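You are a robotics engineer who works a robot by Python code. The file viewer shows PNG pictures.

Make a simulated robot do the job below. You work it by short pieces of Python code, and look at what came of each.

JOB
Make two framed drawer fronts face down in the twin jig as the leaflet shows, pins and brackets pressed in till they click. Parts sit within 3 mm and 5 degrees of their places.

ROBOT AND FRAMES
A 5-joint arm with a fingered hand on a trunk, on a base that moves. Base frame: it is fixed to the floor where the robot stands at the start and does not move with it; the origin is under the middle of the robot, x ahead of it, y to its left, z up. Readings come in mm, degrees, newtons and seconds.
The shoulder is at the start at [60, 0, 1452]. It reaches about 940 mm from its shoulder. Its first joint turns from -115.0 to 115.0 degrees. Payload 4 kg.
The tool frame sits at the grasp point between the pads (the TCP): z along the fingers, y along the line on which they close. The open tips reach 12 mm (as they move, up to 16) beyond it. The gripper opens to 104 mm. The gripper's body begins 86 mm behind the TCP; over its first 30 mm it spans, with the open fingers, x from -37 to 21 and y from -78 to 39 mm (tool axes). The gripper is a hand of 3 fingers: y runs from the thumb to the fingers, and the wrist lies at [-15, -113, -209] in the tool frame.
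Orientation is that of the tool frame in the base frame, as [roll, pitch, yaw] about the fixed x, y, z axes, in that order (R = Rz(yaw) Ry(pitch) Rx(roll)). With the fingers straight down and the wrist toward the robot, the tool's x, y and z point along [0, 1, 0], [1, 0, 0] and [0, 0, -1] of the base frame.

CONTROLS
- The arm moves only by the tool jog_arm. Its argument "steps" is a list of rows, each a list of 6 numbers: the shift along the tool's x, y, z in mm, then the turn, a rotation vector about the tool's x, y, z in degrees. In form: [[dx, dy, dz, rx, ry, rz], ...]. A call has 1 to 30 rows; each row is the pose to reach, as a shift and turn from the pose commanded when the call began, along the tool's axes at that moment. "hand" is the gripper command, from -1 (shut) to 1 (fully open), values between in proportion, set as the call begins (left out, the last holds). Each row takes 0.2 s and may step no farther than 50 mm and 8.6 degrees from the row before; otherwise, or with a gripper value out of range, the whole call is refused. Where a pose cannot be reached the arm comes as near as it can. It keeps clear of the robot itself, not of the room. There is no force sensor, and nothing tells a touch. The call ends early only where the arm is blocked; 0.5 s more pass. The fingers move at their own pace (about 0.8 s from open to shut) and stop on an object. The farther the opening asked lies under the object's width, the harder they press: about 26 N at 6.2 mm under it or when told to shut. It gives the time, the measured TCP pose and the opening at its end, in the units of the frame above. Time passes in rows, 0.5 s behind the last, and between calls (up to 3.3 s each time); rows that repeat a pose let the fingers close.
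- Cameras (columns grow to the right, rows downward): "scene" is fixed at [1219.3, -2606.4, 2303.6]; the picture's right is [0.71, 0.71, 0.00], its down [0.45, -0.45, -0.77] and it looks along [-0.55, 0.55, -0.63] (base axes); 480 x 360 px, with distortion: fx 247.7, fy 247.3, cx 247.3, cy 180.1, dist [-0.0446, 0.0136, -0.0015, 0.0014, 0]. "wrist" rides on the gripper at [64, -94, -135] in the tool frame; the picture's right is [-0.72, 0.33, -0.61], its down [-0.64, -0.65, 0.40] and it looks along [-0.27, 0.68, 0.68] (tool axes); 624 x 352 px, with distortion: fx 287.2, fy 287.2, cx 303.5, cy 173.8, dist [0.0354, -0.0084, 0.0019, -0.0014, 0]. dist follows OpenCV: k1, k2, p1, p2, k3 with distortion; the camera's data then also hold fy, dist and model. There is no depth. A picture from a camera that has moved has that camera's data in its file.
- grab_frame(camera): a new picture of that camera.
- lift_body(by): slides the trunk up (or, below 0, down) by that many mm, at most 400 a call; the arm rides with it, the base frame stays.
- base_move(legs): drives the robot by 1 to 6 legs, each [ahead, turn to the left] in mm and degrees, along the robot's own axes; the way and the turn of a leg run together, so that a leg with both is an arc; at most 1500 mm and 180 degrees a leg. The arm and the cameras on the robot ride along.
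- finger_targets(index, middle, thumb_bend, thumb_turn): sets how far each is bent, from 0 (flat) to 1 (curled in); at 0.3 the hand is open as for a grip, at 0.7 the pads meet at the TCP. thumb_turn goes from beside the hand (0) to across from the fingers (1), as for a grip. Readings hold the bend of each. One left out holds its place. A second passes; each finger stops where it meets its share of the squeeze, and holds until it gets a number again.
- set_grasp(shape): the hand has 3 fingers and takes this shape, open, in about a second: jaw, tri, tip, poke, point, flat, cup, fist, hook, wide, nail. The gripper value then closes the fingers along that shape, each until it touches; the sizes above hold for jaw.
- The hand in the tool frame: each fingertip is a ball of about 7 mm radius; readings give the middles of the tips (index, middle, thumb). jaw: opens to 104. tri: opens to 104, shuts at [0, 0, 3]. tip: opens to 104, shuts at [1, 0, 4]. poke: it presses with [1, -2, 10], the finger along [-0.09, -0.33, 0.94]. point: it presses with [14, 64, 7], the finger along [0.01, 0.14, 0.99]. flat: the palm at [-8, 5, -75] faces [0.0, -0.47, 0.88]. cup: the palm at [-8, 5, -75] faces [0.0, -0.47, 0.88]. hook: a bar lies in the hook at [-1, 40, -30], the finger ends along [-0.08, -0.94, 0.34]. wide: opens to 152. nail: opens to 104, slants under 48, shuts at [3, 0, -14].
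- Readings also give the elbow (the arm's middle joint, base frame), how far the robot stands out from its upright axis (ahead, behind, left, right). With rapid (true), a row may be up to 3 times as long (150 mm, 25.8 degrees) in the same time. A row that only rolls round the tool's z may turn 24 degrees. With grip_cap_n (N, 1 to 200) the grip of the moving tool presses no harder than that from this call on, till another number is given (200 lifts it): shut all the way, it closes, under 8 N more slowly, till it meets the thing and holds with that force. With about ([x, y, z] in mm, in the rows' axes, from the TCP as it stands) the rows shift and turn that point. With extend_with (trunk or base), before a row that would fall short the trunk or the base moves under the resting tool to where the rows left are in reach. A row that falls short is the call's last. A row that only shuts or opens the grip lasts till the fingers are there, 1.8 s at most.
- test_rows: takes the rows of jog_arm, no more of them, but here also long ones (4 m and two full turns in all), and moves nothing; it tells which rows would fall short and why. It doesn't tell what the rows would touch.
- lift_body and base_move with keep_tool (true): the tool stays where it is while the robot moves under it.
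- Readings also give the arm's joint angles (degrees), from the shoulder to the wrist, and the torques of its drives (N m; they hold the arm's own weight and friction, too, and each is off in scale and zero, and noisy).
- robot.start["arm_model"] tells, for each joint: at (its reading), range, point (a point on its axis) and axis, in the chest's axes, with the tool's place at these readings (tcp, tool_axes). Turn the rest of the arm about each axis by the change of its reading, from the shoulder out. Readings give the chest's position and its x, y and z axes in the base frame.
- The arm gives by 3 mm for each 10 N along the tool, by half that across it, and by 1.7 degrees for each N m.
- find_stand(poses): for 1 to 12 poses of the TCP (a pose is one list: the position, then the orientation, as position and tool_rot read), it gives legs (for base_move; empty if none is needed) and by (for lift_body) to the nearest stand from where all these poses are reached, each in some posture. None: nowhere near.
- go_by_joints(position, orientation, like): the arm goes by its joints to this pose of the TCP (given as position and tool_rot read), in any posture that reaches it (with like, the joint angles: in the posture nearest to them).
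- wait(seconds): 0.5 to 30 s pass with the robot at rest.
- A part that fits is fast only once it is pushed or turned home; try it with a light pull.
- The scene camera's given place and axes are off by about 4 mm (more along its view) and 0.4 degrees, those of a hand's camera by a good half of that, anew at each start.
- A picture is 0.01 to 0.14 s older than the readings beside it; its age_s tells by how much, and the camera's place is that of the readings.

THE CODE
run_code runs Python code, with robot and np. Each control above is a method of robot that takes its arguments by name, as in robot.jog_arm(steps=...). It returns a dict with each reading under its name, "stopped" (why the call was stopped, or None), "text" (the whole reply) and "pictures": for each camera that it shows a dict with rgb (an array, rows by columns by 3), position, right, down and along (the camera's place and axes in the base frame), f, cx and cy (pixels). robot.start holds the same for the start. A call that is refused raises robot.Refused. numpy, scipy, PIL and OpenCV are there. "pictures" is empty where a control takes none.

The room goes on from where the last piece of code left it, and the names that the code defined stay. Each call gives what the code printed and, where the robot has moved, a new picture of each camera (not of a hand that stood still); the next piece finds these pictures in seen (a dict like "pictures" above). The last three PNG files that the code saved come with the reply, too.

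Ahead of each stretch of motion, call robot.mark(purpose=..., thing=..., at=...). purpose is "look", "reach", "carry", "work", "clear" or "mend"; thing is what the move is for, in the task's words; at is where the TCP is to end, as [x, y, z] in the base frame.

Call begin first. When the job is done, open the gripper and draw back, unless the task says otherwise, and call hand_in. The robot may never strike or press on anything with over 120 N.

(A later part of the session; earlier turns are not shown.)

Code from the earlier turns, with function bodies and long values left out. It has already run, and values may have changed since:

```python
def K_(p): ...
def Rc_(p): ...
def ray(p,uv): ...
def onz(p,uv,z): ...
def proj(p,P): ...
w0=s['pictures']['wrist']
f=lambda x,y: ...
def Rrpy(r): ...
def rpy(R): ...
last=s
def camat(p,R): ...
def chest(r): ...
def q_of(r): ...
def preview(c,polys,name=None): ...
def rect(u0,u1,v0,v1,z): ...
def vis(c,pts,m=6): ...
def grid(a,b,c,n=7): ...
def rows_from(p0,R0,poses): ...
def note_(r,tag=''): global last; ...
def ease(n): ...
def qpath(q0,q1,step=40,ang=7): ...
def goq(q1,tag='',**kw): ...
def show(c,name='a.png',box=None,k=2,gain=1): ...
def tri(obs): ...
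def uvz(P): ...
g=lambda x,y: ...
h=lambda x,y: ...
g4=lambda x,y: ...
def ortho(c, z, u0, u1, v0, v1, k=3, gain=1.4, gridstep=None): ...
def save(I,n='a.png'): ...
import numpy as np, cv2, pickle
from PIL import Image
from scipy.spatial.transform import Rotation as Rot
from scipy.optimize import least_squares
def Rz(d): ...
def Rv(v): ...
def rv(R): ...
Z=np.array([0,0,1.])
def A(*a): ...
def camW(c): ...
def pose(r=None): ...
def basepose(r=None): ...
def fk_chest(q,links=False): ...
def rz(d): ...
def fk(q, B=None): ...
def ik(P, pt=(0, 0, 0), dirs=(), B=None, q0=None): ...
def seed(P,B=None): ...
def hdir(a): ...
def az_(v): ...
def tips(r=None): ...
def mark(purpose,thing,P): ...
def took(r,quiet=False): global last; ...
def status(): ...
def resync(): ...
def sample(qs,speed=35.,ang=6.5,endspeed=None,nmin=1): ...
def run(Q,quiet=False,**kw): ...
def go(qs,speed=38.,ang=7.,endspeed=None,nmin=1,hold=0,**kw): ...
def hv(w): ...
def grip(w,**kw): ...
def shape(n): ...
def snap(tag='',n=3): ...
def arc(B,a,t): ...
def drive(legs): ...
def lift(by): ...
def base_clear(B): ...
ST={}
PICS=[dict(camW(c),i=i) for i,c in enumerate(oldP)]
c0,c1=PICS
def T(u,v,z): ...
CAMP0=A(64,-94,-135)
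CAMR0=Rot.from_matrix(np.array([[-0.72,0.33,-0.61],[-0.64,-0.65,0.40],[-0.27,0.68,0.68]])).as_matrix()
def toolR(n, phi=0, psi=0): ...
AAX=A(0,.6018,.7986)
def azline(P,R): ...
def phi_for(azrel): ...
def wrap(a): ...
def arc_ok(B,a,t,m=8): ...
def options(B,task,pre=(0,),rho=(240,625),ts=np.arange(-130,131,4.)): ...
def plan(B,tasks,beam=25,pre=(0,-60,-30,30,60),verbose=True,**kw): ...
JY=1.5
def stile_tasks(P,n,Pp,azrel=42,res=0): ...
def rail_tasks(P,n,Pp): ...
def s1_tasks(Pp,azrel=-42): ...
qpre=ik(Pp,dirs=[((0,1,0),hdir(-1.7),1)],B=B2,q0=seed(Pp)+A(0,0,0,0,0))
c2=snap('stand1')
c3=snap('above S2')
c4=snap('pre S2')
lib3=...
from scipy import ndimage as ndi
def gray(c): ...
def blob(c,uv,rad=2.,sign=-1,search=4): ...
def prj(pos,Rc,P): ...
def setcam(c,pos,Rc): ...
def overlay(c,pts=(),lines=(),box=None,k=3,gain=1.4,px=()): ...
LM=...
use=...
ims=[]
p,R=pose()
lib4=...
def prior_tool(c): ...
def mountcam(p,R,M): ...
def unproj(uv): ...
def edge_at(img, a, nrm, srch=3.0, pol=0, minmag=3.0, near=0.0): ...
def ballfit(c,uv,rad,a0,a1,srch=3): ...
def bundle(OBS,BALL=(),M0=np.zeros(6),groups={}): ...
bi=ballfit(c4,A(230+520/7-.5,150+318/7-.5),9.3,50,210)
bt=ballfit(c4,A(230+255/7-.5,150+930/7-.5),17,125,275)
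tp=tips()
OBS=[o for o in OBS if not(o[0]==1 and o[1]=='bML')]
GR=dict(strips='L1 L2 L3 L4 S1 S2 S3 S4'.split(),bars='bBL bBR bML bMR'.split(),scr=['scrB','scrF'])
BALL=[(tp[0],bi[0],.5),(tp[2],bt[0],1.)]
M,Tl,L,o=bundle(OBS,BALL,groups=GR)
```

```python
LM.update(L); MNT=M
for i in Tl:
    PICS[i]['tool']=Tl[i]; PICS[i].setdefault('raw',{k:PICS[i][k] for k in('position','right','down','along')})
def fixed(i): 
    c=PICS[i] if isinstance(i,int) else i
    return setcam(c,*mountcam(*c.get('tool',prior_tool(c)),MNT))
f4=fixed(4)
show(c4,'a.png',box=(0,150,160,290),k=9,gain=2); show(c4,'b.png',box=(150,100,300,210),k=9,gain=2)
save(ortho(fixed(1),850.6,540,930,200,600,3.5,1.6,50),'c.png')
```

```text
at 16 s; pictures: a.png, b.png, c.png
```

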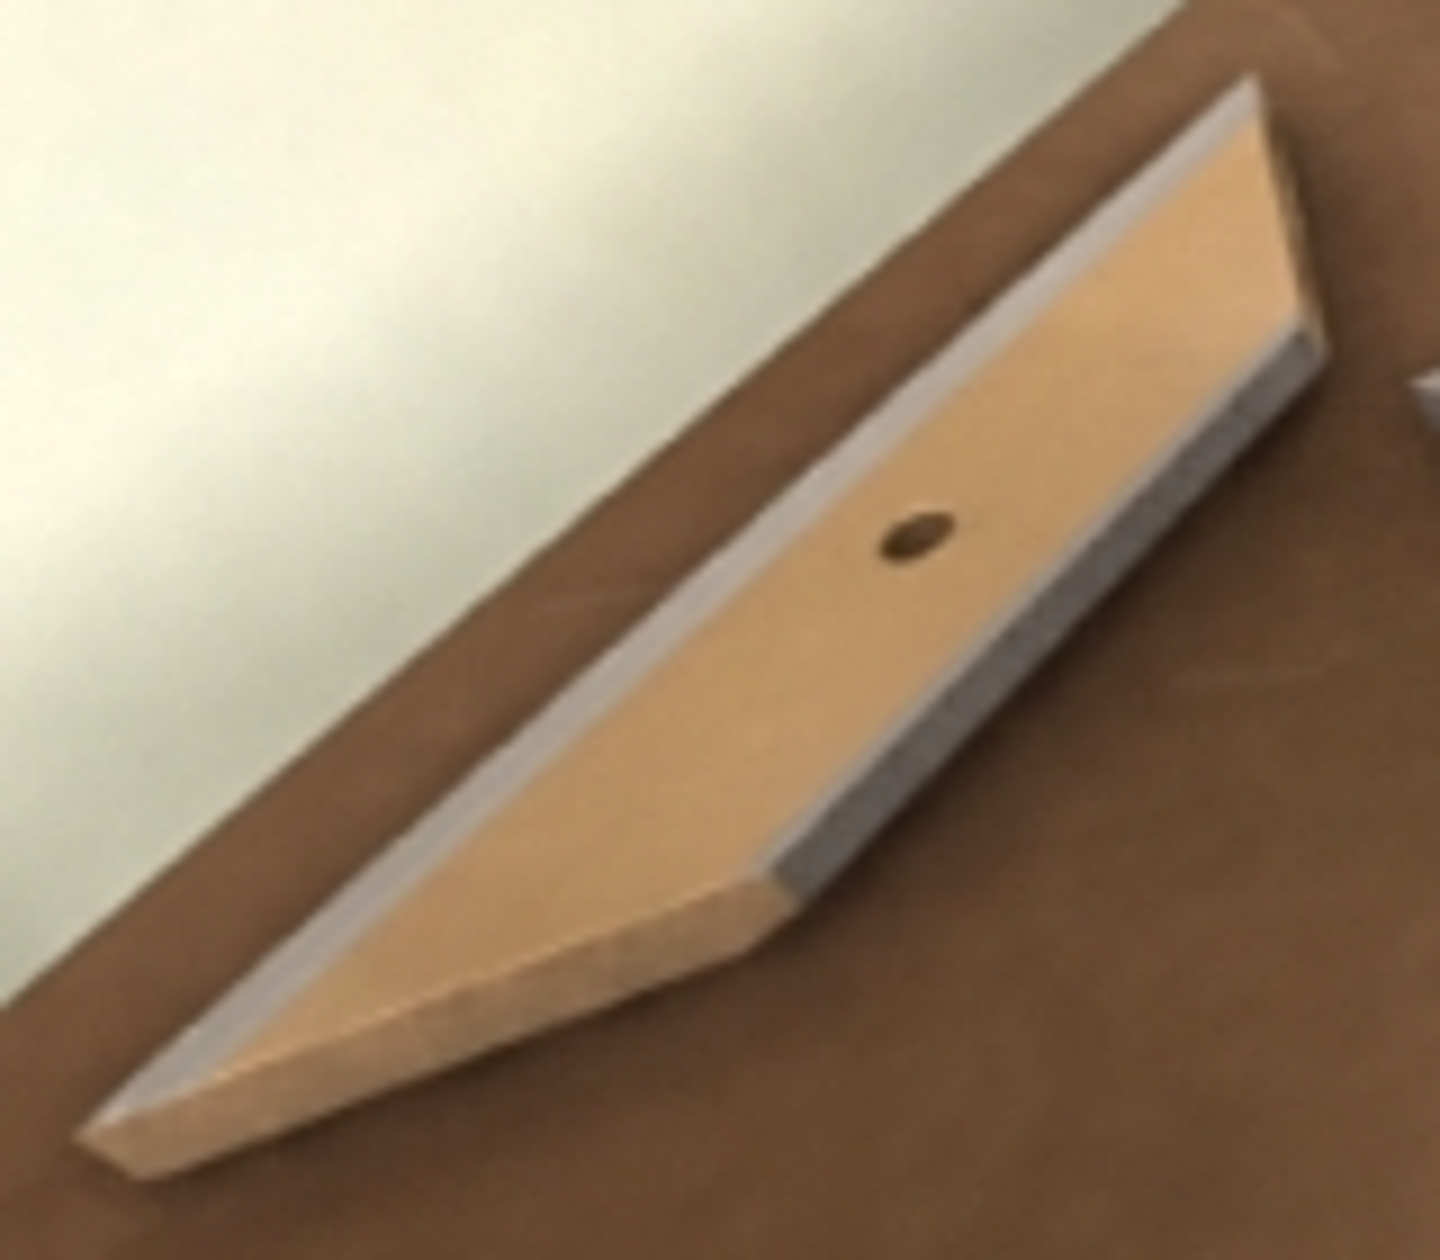

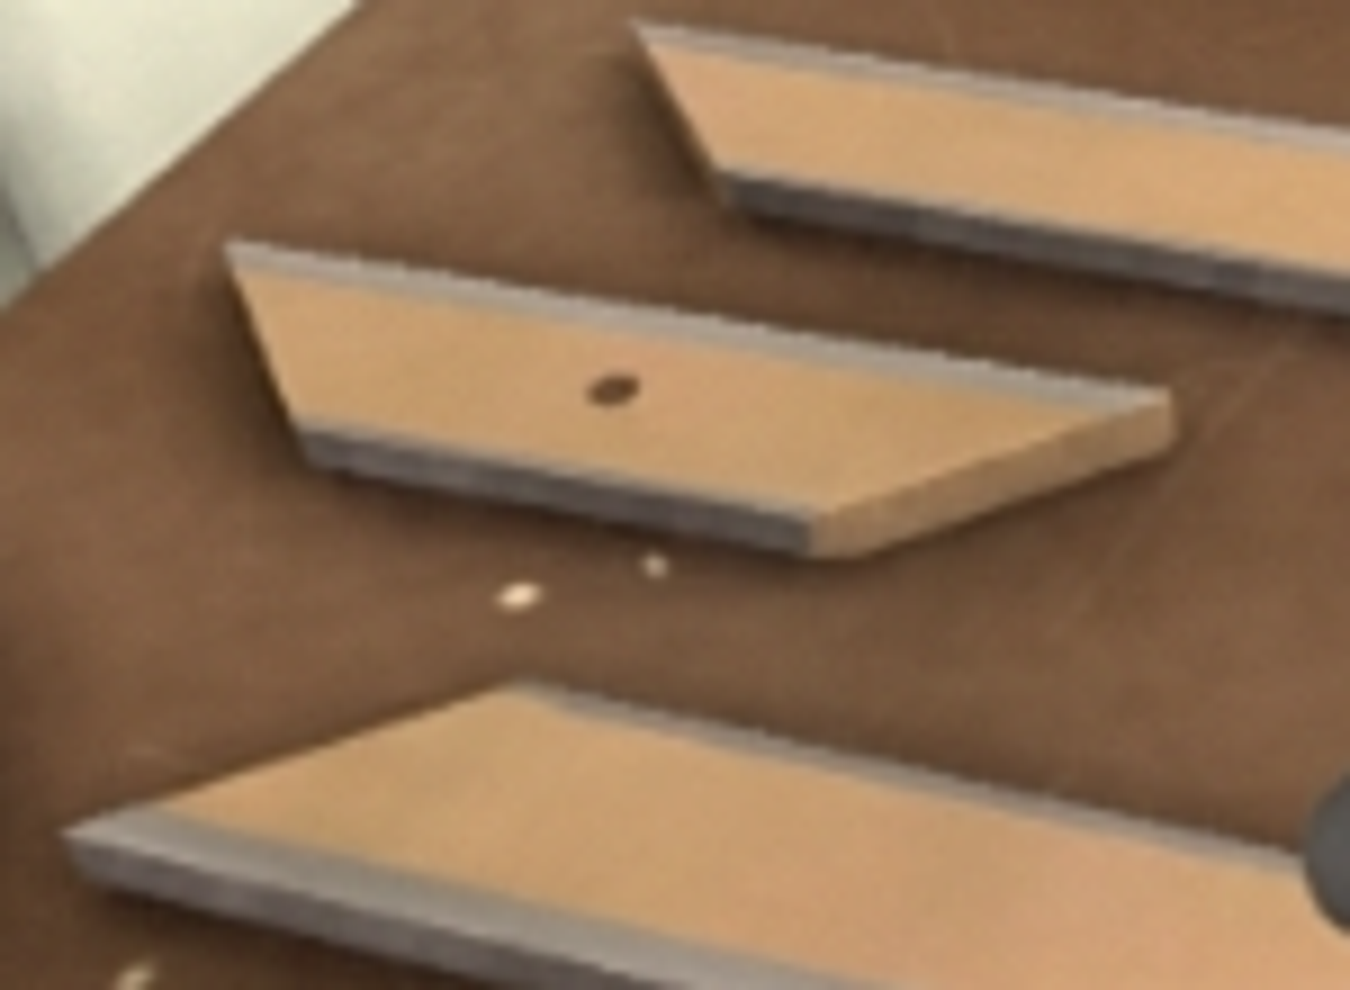

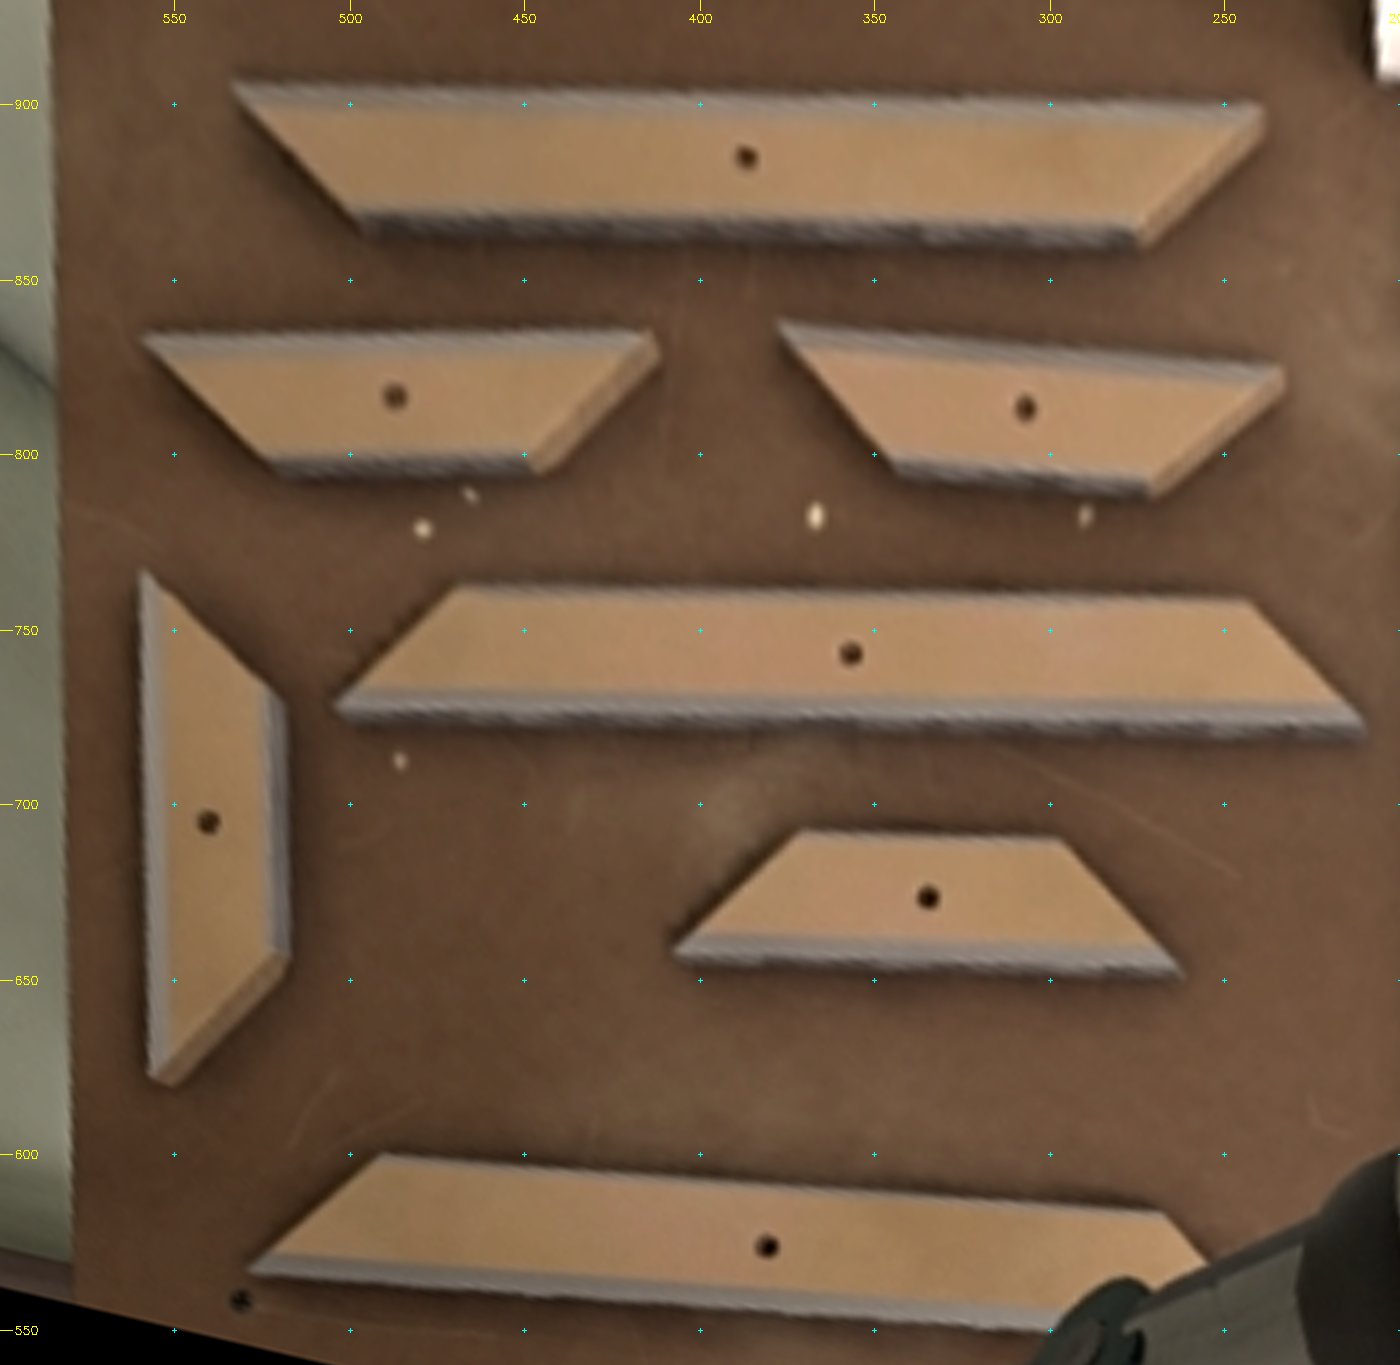

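```python
def adopt(tool,rot=True):
    ST['dp']=np.zeros(3); ST['dR']=np.eye(3); p,R=fk(ST['q']); ST['dp']=tool[0]-p
    if rot: ST['dR']=tool[1]@R.T
    print('dp',ST['dp'].round(1),'dR',rv(ST['dR']).round(2))
adopt(Tl[4])
PIN=A(0,0,3.9)
n=-2.1; G=A(673.4,334.7,849.3)+hdir(n)*0.9
qs=[ik(G+Z*h,PIN,[((0,1,0),hdir(n),1)]) for h in (40,20,0)]
print(qs[-1],np.degrees(np.arccos(-fk(qs[-1])[1][2,2])))
go(qs,speed=20,endspeed=3)
c=snap('at S2'); print(last['fingertips'])
show(c,'a.png',k=2.5,gain=1.4)
```

```text
dp [0.8 1.2 0.4] dR [-0.07 -0.09  0.07]
[-75.43  69.13  90.92 -33.62  56.39] 42.0129983722214
t 18.1 tcp [673.7 332.5 851. ] read-cmd [-0.5  0.4 -1.2] [-0.  -0.1  0.3] dq [-0.2  0.4 -0.4 -0.2 -0.2] w 49.2 cz 1233.2 tq [ -0.02 -18.15  -5.84  -0.07  -0.08]
[[0.2, 32.4, 4.1], [-8.9, -3.3, -47.2], [1.7, -33.4, 2.7]]
at 18 s; pictures: scene, wrist, a.png
```

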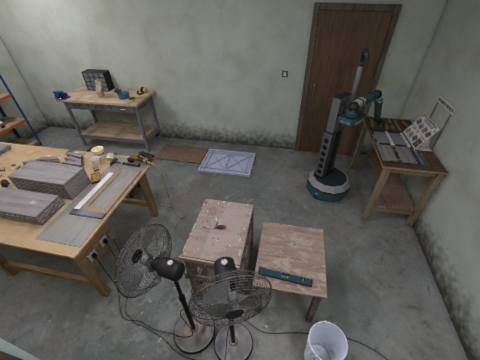

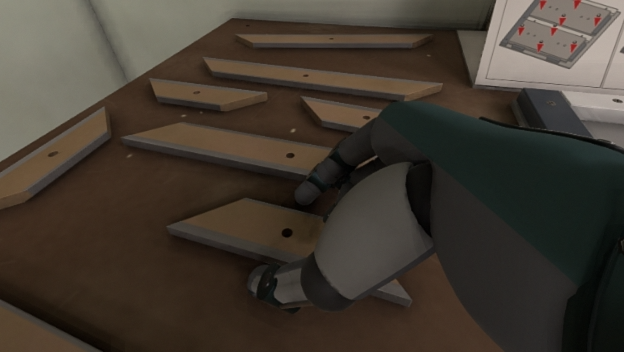

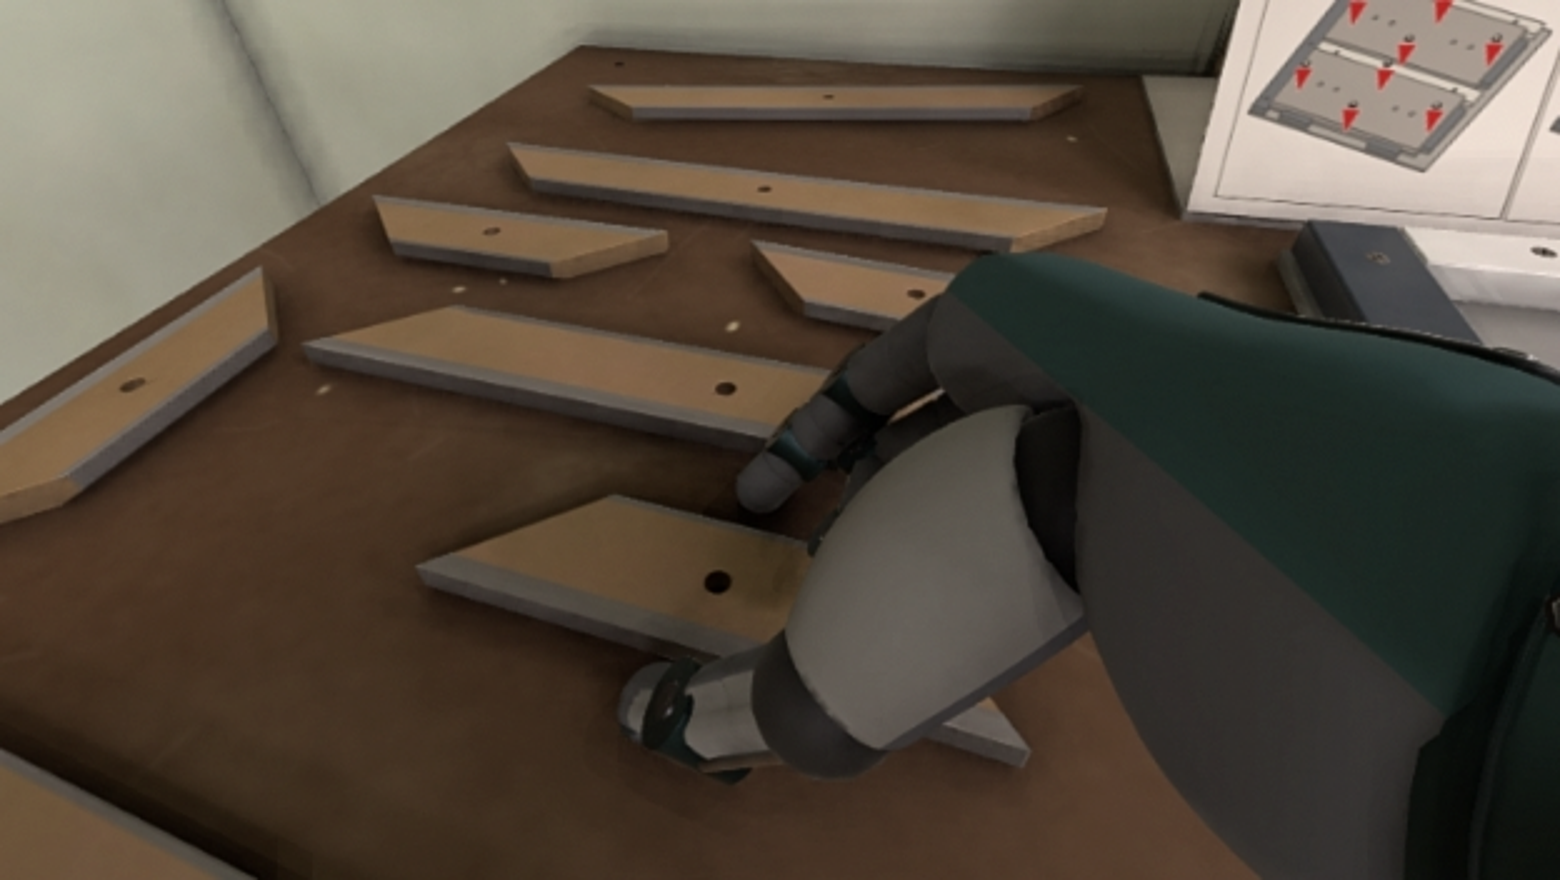

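```python
def findlm(c,names,search=4):
    f_=fixed(c); out=[]
    for k in names:
        Q=Rc_(f_)@(LM[k]-f_['position'])
        if Q[2]<20 or np.hypot(Q[0],Q[1])>1.5*Q[2]: continue
        d=np.linalg.norm(Q); a=proj(f_,LM[k])[0]
        uv=blob(c,a,rad=max(1.2,287*(2.7 if k[:2]!='cr' else 2)/d),sign=1 if k[:2]=='cr' else -1,search=search)
        if uv is not None: out.append((c['i'],k,uv))
    print([(k,(uv-proj(f_,LM[k])[0]).round(1).tolist()) for j,k,uv in out]); return out
OBS+=findlm(c,'L2 L3 L4 S1 S2 S3 S4 scrB bBL cr1 cr2 cr3 cr4'.split())
def rebundle():
    global MNT
    M,Tl,L,o=bundle(OBS,BALL,M0=MNT,groups=GR); MNT=M; LM.update(L)
    for i in Tl: PICS[i]['tool']=Tl[i]
    return o
o=rebundle(); print({k:LM[k].round(1).tolist() for k in LM})
p,R=c['tool']; print([(p+R@t).round(1) for t in tips()], p-fk(ST['q'])[0])
```

```text
[('L2', [0.6, -0.2]), ('L3', [0.3, 0.4]), ('L4', [0.3, 0.5]), ('S1', [0.7, -0.0]), ('S2', [1.1, -0.7]), ('S3', [0.7, 0.0]), ('S4', [0.5, -0.1]), ('scrB', [0.2, 0.3]), ('cr1', [0.3, -0.4]), ('cr2', [0.7, -0.1]), ('cr3', [0.6, 0.3]), ('cr4', [1.0, -0.1])]
mount [-1.4   1.61  0.97 -0.3  -0.02  0.14] +- [0.7  0.78 0.99 0.11 0.1  0.15] rms 0.28
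{'L1': [573.7, 380.1, 851.0], 'L2': [743.3, 356.3, 851.0], 'L3': [884.9, 386.3, 851.0], 'L4': [1012.1, 385.8, 851.0], 'S1': [695.0, 539.6, 851.0], 'S2': [673.7, 334.3, 851.0], 'S3': [816.6, 486.5, 851.0], 'S4': [813.4, 306.7, 851.0], 'bBL': [874.3, 105.1, 861.5], 'bBR': [879.1, -124.9, 861.5], 'bML': [698.1, 101.7, 861.5], 'bMR': [702.6, -128.3, 861.5], 'scrB': [1070.8, 547.7, 841.9], 'scrF': [560.1, 537.6, 841.9], 'fB': [862.0, 160.8, 859.0], 'fM': [699.4, 157.7, 859.0], 'P2b': [827.7, -386.1, 878.2], 'cr1': [1001.2, 250.1, 841.8], 'cr2': [788.7, 369.9, 842.1], 'cr3': [784.8, 484.4, 842.0], 'cr4': [717.2, 490.9, 842.0], 'cr5': [642.1, 178.8, 840.4], 'cr6': [1033.6, -321.6, 841.4]}
[array([706.9, 333.4, 849.9]), array([669.7, 293.5, 881.7]), array([641.1, 335.8, 851.7])] [ 0.17 -0.47  0.48]
at 18 s; pictures: none, as the robot has not moved
```

```python
adopt(c['tool'])
def here(pt=(0,0,0)): p,R=fk(ST['q']); return p+R@np.array(pt,float)
Y_=(0,1,0)
G=here(PIN)
run([ik(G+Z*.8,PIN,[(Y_,hdir(n),1)])]*5,hand=-1,grip_cap_n=15); print(last['fingertips'])
ca=snap('S2 closed')
mark('carry','short frame strip to the near left',(611,95,853))
go([ik(G+Z*h,PIN,[(Y_,hdir(n),1)]) for h in (20,50,80)],speed=25); print(last['fingertips'])
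c=snap('S2 lifted')
show(ca,'a.png',box=(100,100,480,352),k=3.5,gain=1.6);show(c,'b.png',box=(100,100,480,352),k=3.5,gain=1.6)
```

```text
dp [1.  0.8 0.9] dR [-0.03 -0.27  0.26]
t 19.6 tcp [673.9 332.8 851.1] read-cmd [-0.5  1.2 -2.4] [ 0.2 -0.1  0.1] dq [-0.2  0.6 -0.4 -0.6 -0. ] w 30.8 cz 1233.1 tq [  0.29 -18.75  -5.2   -0.1   -0.15]
[[0.1, 20.8, 4.7], [-9.5, -3.1, -49.7], [1.1, -22.4, 2.6]]
t 21.3 tcp [673.7 329.5 930.6] read-cmd [-0.6 -2.  -2.1] [ 0.2 -0.  -0. ] dq [-0.2  0.5 -0.  -0.7 -0.1] w 24.8 cz 1233.1 tq [ -0.21 -20.69  -7.66  -0.65   0.11]
[[1.1, 17.6, 3.7], [-9.6, -1.9, -58.7], [1.4, -20.0, 2.8]]
at 21 s; pictures: scene, wrist, a.png, b.png
```

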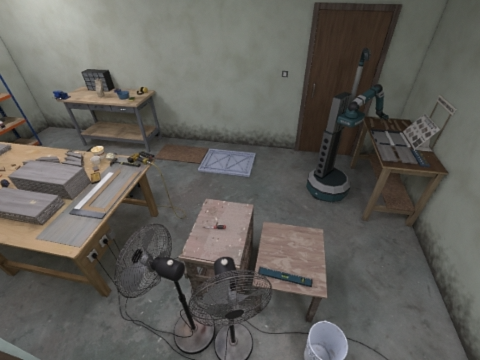

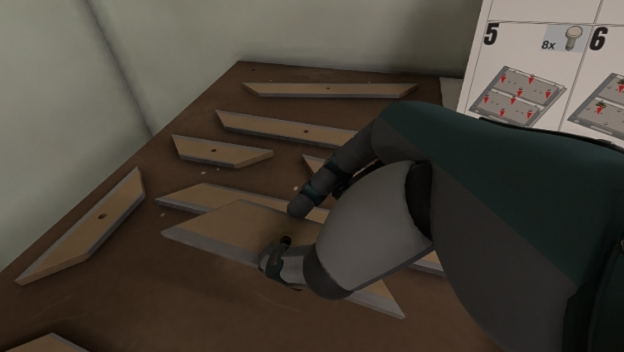

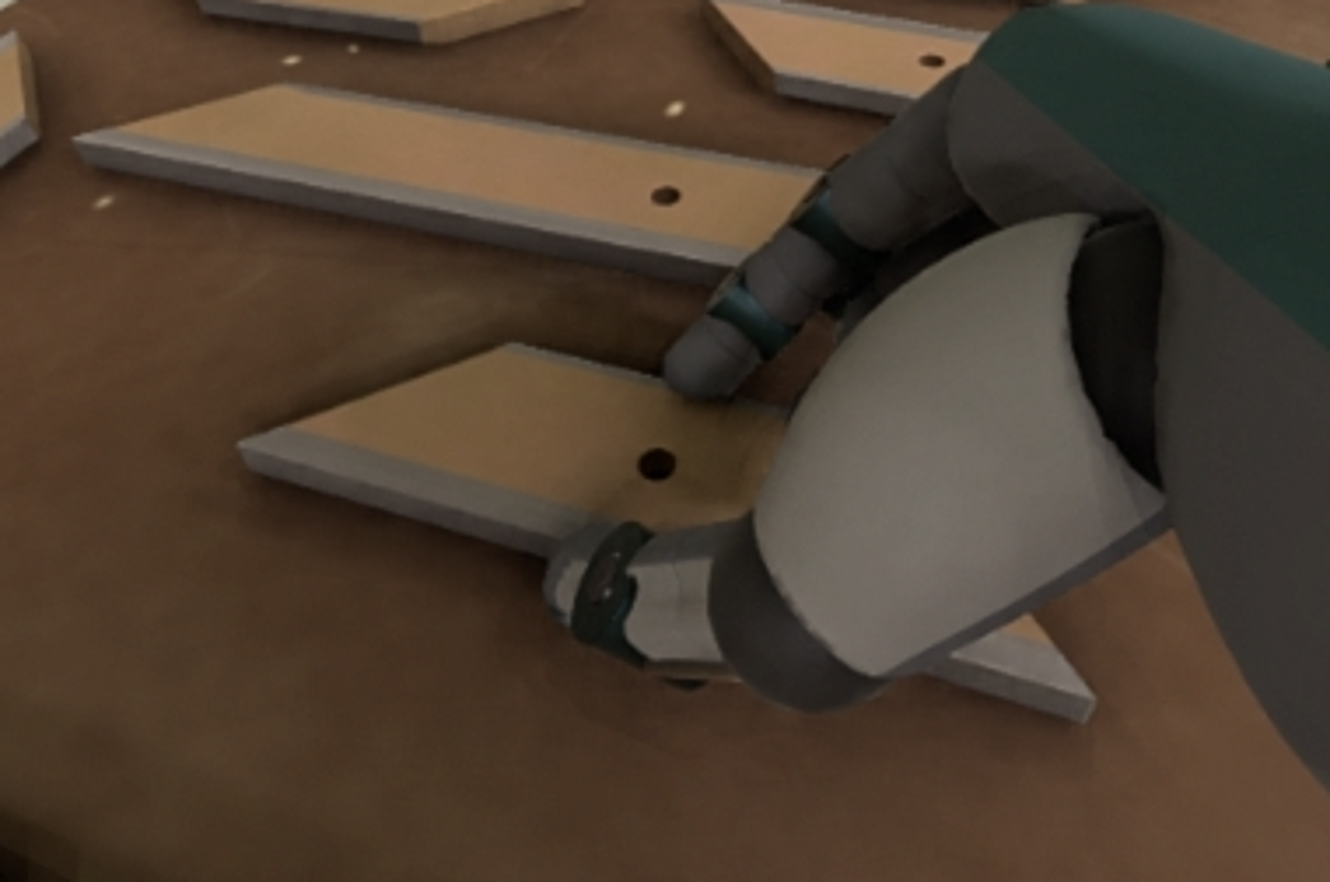

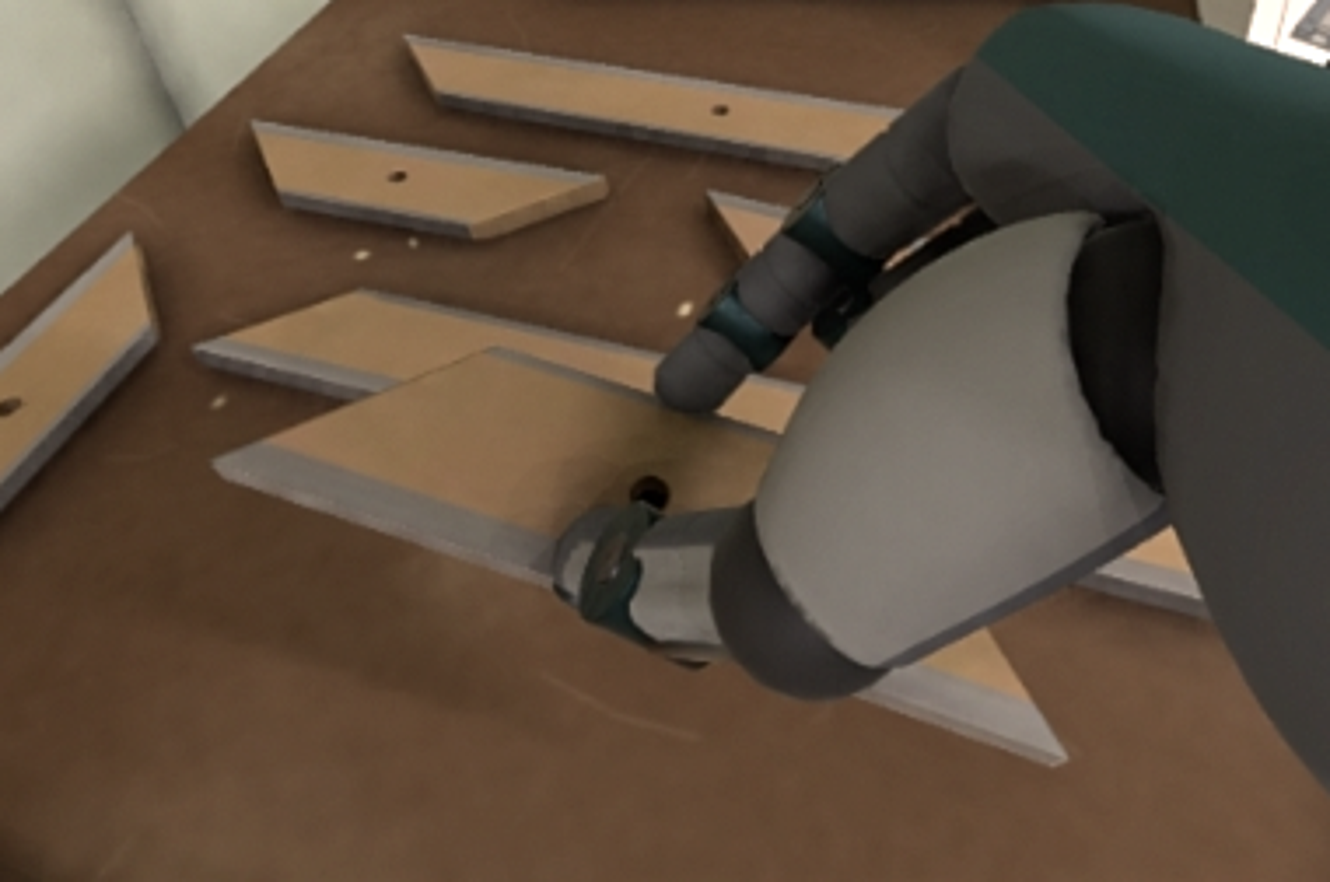

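```python
lib5=r'''
SW=35.;SL={'S':148.,'L':296.};STH=9.5
def strip_top(L,w=None):
    w=w or SW; h=L/2; return np.array([[w/2,h,0],[-w/2,h-w,0],[-w/2,-h+w,0],[w/2,-h,0],[w/2,h,0]])
def strip_lines(p,R,L):
    t=strip_top(L); b=t-A(0,0,STH-2); return [t@R.T+p,b@R.T+p]+[np.array([t[i],b[i]])@R.T+p for i in range(4)]
def toolcam(c): return setcam(c,*mountcam(np.zeros(3),np.eye(3),MNT))
def pnp(c,loc,px,p0,R0,prior=None):
    def res(x):
        r=(prj(c['position'],Rc_(c),np.array(loc)@(Rv(x[3:])@R0).T+p0+x[:3])-px).ravel()
        return np.r_[r,x/np.array(prior if prior is not None else [100]*6)]
    o=least_squares(res,np.zeros(6)); return p0+o.x[:3],Rv(o.x[3:])@R0,o.fun[:-6]
'''
open('lib5.py','w').write(lib5); exec(lib5)
h35=lambda x,y:(100+(x+.5)/3.5-.5,100+(y+.5)/3.5-.5)
t=strip_top(148)
for cc,px in ((ca,[(237,443),(510,343),(657,464),(1096,696)]),(c,[(212,460),(488,347),(650,493),(1068,757)])):
    p,R=ca.get('tool',prior_tool(ca)); R0=R.T@Rz(n+180); p0=R.T@(LM['S2']-p)
    ps,Rs,e=pnp(toolcam(cc),[t[3],t[2],np.zeros(3),t[0]],np.array([h35(*a) for a in px]),p0,R0)
    print(ps,p0,rv(R0.T@Rs),e,'tips in strip frame',[(Rs.T@(a-ps)).round(1) for a in tips(cc['r'])[[0,2]]])
c_=snap('S2 again'); save(overlay(toolcam(c_),lines=strip_lines(ps,Rs,148),box=(100,100,480,352),k=3.5))
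```

```text
[-0.71  1.18  5.41] [ 0.98 -0.37  2.51] [ 0.08  0.58 -0.06] [ 0.77 -0.49 -1.43  0.24  0.22  0.25  0.24  0.  ] tips in strip frame [array([-19.6,  -0.1,   0.9]), array([23.6,  0.6,  3.5])]
[-2.63 -3.47  7.39] [ 0.98 -0.37  2.51] [-7.47 12.34  0.64] [ 0.27 -0.38 -0.41 -0.19 -0.13  0.83  0.2  -0.25] tips in strip frame [array([-21.7,  -0.4,   0.6]), array([14.9, -1.1,  9.4])]
at 21 s; pictures: a.png
```

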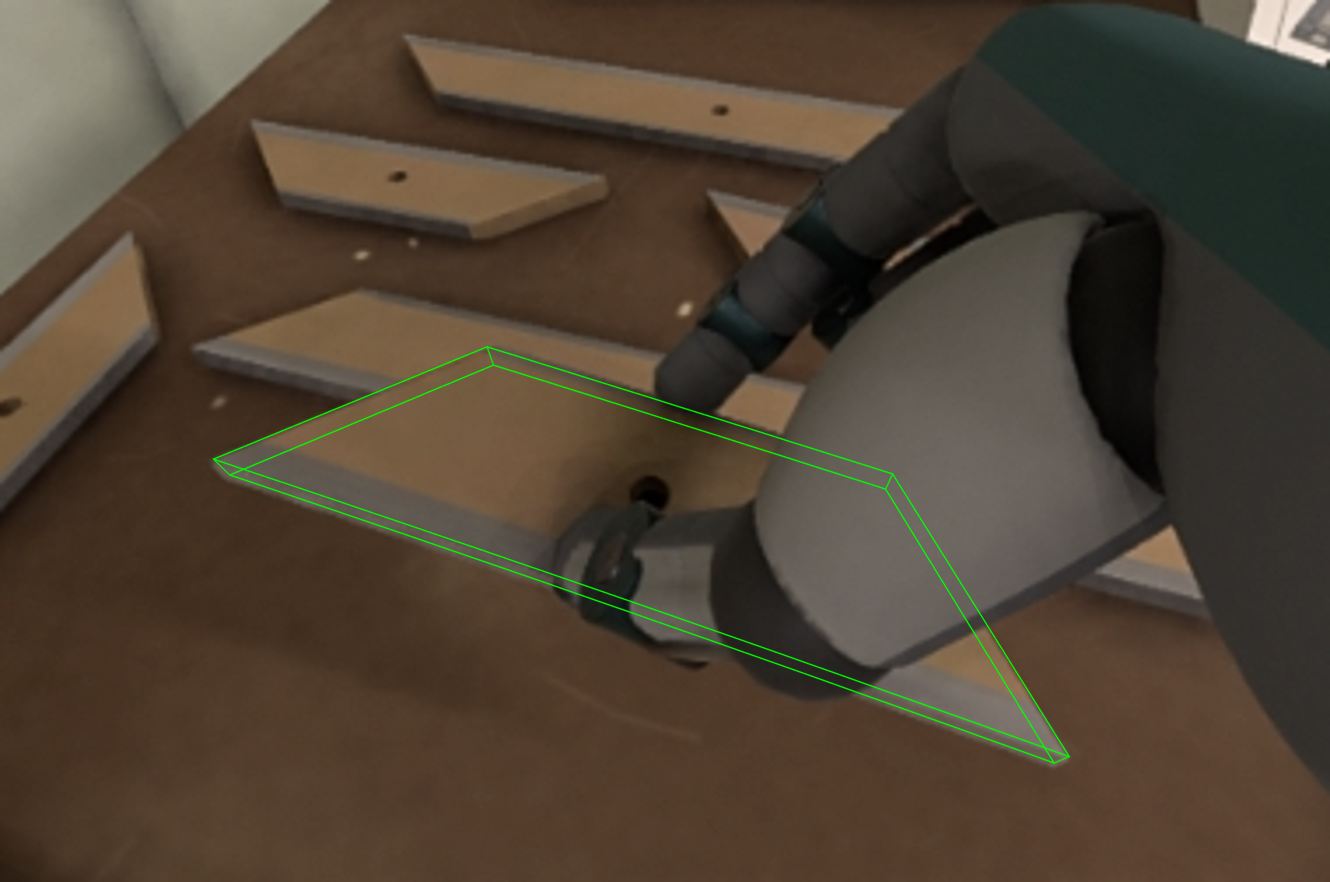

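```python
lib6=r'''
PALM=np.array([(372,128),(388,100),(430,100),(480,114),(624,140),(624,352),(484,352),(452,300),(432,255),(385,285),(350,305),(335,315),(312,308),(298,285),(302,258),(314,245),(322,205),(334,178),(345,160)],np.int32)
def handmask(c,extra=0):
    m=np.zeros((352,624),np.uint8); cv2.fillPoly(m,[PALM],1); tc=toolcam(c); t=tips(c['r']); a=prj(tc['position'],Rc_(tc),t).round().astype(int)
    tp=lambda x:tuple(int(v) for v in x)
    cv2.polylines(m,[np.array([a[0],(a[0]+A(385,128))/2+A(-6,-8),(385,128)],np.int32)],False,1,32)
    if t[1][2]>-30: cv2.polylines(m,[np.array([a[1],(385,150)],np.int32)],False,1,32)
    cv2.line(m,tp(a[2]),(325,280),1,54)
    return ndi.binary_dilation(m,iterations=2+extra)
def lin(c):
    if '_lin' not in c: c['_lin']=c['rgb'].astype(np.float32)
    return c['_lin']
def measure(c,segs,srch,mask,step=4.,minmag=2.):
    # segs: (a,b,pol): pol applies toward the left of a->b seen from +z of the model
    out=[]; pos,Rc=c['position'],Rc_(c); img=c['rgb'].astype(np.float32)
    for k,sg in enumerate(segs):
        a,b,pol=sg[:3]; t=np.linspace(0,1,200); P=a+(b-a)*t[:,None]; Q=(P-pos)@Rc.T
        ok=(Q[:,2]>10)&(np.hypot(Q[:,0],Q[:,1])<1.5*Q[:,2])
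        if ok.sum()<3: continue
        t=t[ok]; uv=prj(pos,Rc,P[ok]); S=np.r_[0,np.cumsum(np.linalg.norm(np.diff(uv,axis=0),axis=1))]
        for s_ in np.arange(3,S[-1]-2.5,step):
            tt=np.interp(s_,S,t); p2=prj(pos,Rc,np.array([a+(b-a)*tt,a+(b-a)*(tt+1e-3)])); u=p2[0]
            if not(4<u[0]<619 and 4<u[1]<347) or mask[int(u[1]+.5),int(u[0]+.5)]: continue
            d=p2[1]-p2[0]; d/=np.linalg.norm(d); nr=A(d[1],-d[0])
            e=edge_at(img,u,nr,srch,pol,minmag,near=.25)
            if e: out.append((k,tt,u+nr*e[0],nr,min(1,e[1]/8)))
    return out
def efit(model,x0,prior,cams,srchs=(3,2,1.25),pts=None,fs=.3,verbose=True,step=4.):
    # model(x,j)-> (camera, segments); pts(x)-> extra residuals
    x=np.array(x0,float); x0=x.copy(); prior=np.array(prior,float); masks=[c.get('mask',None) if c.get('mask',None) is not None else handmask(c) for c in cams]
    for sr in srchs:
        Ms=[measure(*model(x,j),sr,masks[j],step) for j in range(len(cams))]
        Ar=[(np.array([m[0] for m in M_],int),np.array([m[1] for m in M_]),np.array([m[2] for m in M_]).reshape(-1,2),np.array([m[3] for m in M_]).reshape(-1,2),np.array([m[4] for m in M_])) for M_ in Ms]
        def res(x):
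            r=[]
            for j,(k,t,u,nr,w) in enumerate(Ar):
                if not len(k): continue
                c,sg=model(x,j); a=np.array([s_[0] for s_ in sg])[k]; b=np.array([s_[1] for s_ in sg])[k]
                r.append(((prj(c['position'],Rc_(c),a+(b-a)*t[:,None])-u)*nr).sum(1)*w)
            if pts: r.append(pts(x))
            return np.concatenate(r)/fs
        def full(x):
            r=res(x); return np.r_[np.sign(r)*np.sqrt(np.log1p(r*r))*.5,(x-x0)/prior]
        o=least_squares(full,x,x_scale=prior); x=o.x
    sd=np.sqrt(np.diag(np.linalg.inv(o.jac.T@o.jac))); r=res(x)*fs
    if verbose: print('efit n',len(r),'med',np.median(abs(r)).round(2),'x',x,'sd',sd)
    efit.M=Ms; efit.sd=sd; return x
CH=A(1,0,-1)
def strip_segs(p,R,L,w=None,fo=None,fi=None,cam=None,bright=1):
    w=w or SW; fo=FO if fo is None else fo; fi=FI if fi is None else fi; h=L/2; f=lambda x,y,z=0:p+R@A(x,y,z)
    yy=lambda x:h-(w/2-x); xo=w/2-fo; xi=-w/2+fi
    S=[(f(xo,-yy(xo)+3),f(xo,yy(xo)-3),CH),(f(xi,yy(xi)-2),f(xi,-yy(xi)+2),CH)]
    for a,b,nr in [((w/2,-h+3),(w/2,h-3),A(1,0,0)),((w/2-2,h-2),(-w/2+1,h-w+1),A(-1,1,0)),((-w/2,h-w-2),(-w/2,-h+w+2),A(-1,0,0)),((-w/2+1,-h+w-1),(w/2-2,-h+2),A(-1,-1,0))]:
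        facing=cam is not None and (cam-f(*a))@(R@nr)>0
        S.append((f(*a),f(*b),1 if (facing or bright==1) else bright))
    return S
def drawfit(c,segs,j=0,**kw): return overlay(c,lines=[[s_[0],s_[1]] for s_ in segs],px=[m[2] for m in efit.M[j]],**kw)
'''
open('lib6.py','w').write(lib6); exec(lib6)
FO=6.;FI=2.5
YAW=dict(L1=175.7,L2=179.2,L3=-1.2,L4=12.4,S1=89.3,S2=177.9,S3=1.,S4=-5.3)
names=list(YAW); cams=[fixed(i) for i in (1,2,4,5)]
def model(x,j):
    sg=[]
    for i,k in enumerate(names): sg+=strip_segs(LM[k]+A(x[6+3*i],x[7+3*i],x[5]),Rz(YAW[k]+x[8+3*i]),x[0] if k[0]=='S' else x[1],x[2],x[3],x[4],cams[j]['position'])
    return cams[j],sg
x=efit(model,[146,294,34.5,6,2.5,0]+[0]*24,[3,3,2,2,2,1]+[1,1,1]*8,cams,step=7)
save(drawfit(*model(x,3),3,box=(0,20,460,330),k=3.4),'a.png')
```

```text
efit n 1948 med 0.11 x [146.27 296.61  36.3    6.3    2.34   0.04   0.24  -0.1    0.09  -0.13  -0.07  -0.13   0.06   0.07   0.12  -0.2    0.26  -0.06  -0.07   0.06   1.86  -0.02   0.05   0.33
   0.13  -0.19  -0.23   0.03   0.24   0.32] sd [0.23 0.41 0.07 0.06 0.08 0.07 0.08 0.32 0.07 0.08 0.29 0.05 0.12 0.35 0.06 0.18 0.44 0.09 0.23 0.11 0.13 0.06 0.16 0.07 0.12 0.32 0.17 0.14 0.35 0.22]
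at 21 s; pictures: a.png
```

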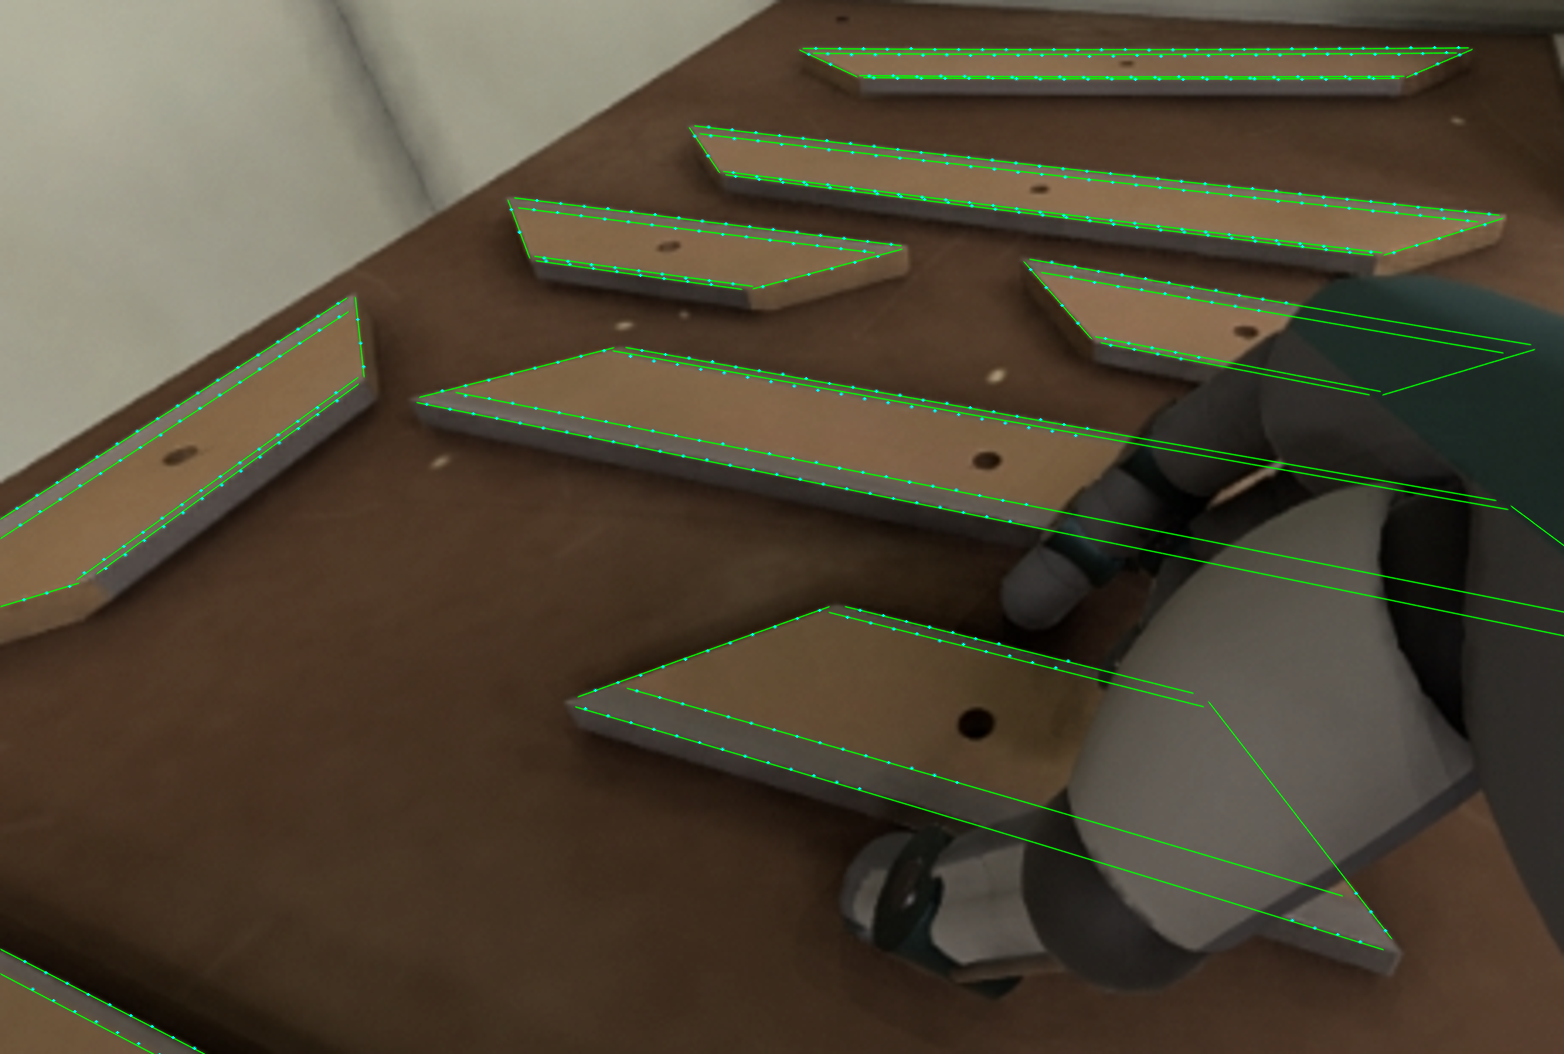

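```python
SL={'S':146.3,'L':296.5}; SW=36.2; FO=6.3; FI=2.3
SP={k:(LM[k]+A(x[6+3*i],x[7+3*i],0),YAW[k]+x[8+3*i]) for i,k in enumerate(names)}
print(SP)
def fit_inhand(c,p0,R0,L,srchs=(4,2,1.25),bright=0,hole=True,name='a.png',box=None,k=2.4,prior=(3,3,3,4,4,4)):
    tc=toolcam(c)
    def model(x,j): return tc,strip_segs(p0+x[:3],R0@Rv(x[3:]),L,cam=tc['position'],bright=bright)
    hp=None
    if hole:
        a=proj(tc,p0)[0]; hp=blob(c,a,rad=4.5,search=5)
    pts=(lambda x:(proj(tc,p0+x[:3])[0]-hp)*3) if hp is not None else None
    x=efit(model,np.zeros(6),prior,[tc],srchs,pts,step=3)
    save(drawfit(*model(x,0),0,box=box,k=k),name); return p0+x[:3],R0@Rv(x[3:])
HP,HR=fit_inhand(c_,ps,Rs,SL['S'],hole=False,box=(100,100,480,352),k=3.5)
print(HP,[(HR.T@(a-HP)).round(1) for a in tips()[[0,2]]]); R=fk(ST['q'])[1]; print(R@HR)
a=HR.T@AAX; print('a in strip frame',a,az_(a))
def place_task(P,yaw): # strip hole at P, outward normal along yaw
    R=Rz(yaw)@HR.T; return (A(*P)-R@HP,R)
seq=[place_task((611,98,856),90+JY+2)]+stile_tasks((816.6,486.5),1,(616,-120))+rail_tasks((885,386),-1,(650,-10))
print(azline(*seq[0])); pl=plan(ST['B'],seq,beam=20,pre=(0,-60,-45,-30,30,60))
```

```text
{'L1': (array([573.98, 379.97, 851.01]), np.float64(175.78687780935198)), 'L2': (array([743.15, 356.25, 851.01]), np.float64(179.07217233621228)), 'L3': (array([884.99, 386.34, 851.02]), np.float64(-1.076840385582399)), 'L4': (array([1011.88,  386.08,  851.  ]), np.float64(12.344258876925512)), 'S1': (array([694.91, 539.64, 851.01]), np.float64(91.16474399389125)), 'S2': (array([673.63, 334.38, 851.01]), np.float64(178.22843137674354)), 'S3': (array([816.74, 486.27, 851.01]), np.float64(0.7712164685629825)), 'S4': (array([813.4 , 306.96, 851.02]), np.float64(-4.9753790494432835))}
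efit n 108 med 0.09 x [ 0.75 -1.01 -1.96 -1.02 -0.65  0.4 ] sd [0.7  0.26 0.26 1.49 0.53 0.38]
[-1.88 -4.47  5.43] [array([-22.3,  -0.7,  -1.4]), array([14.4, -1.8,  7. ])]
[[-0.98 -0.   -0.2 ]
 [ 0.03 -0.99 -0.14]
 [-0.2  -0.14  0.97]]
a in strip frame [-0.47 -0.43 -0.77] -137.93091060780716
(array([ 478.9 ,  167.16, 1044.95]), np.float64(-44.43091060780718))
cost 2652
  legs [[0.0, -60.0], [-614.0, 2.0]] B [183. 521. -94.] rho 420 j1 -49 clear 11
  legs [[495.0, 42.0]] B [325.  58. -52.] rho 470 j1 -95 clear 83
  legs [[-260.0, -26.0]] B [216. 292. -78.] rho 336 j1 -31 clear 50
  legs [[-153.0, -2.0]] B [187. 442. -80.] rho 575 j1 -79 clear 15
  legs [[421.0, -6.0]] B [239.  24. -86.] rho 295 j1 -87 clear 140
at 21 s; pictures: a.png
```

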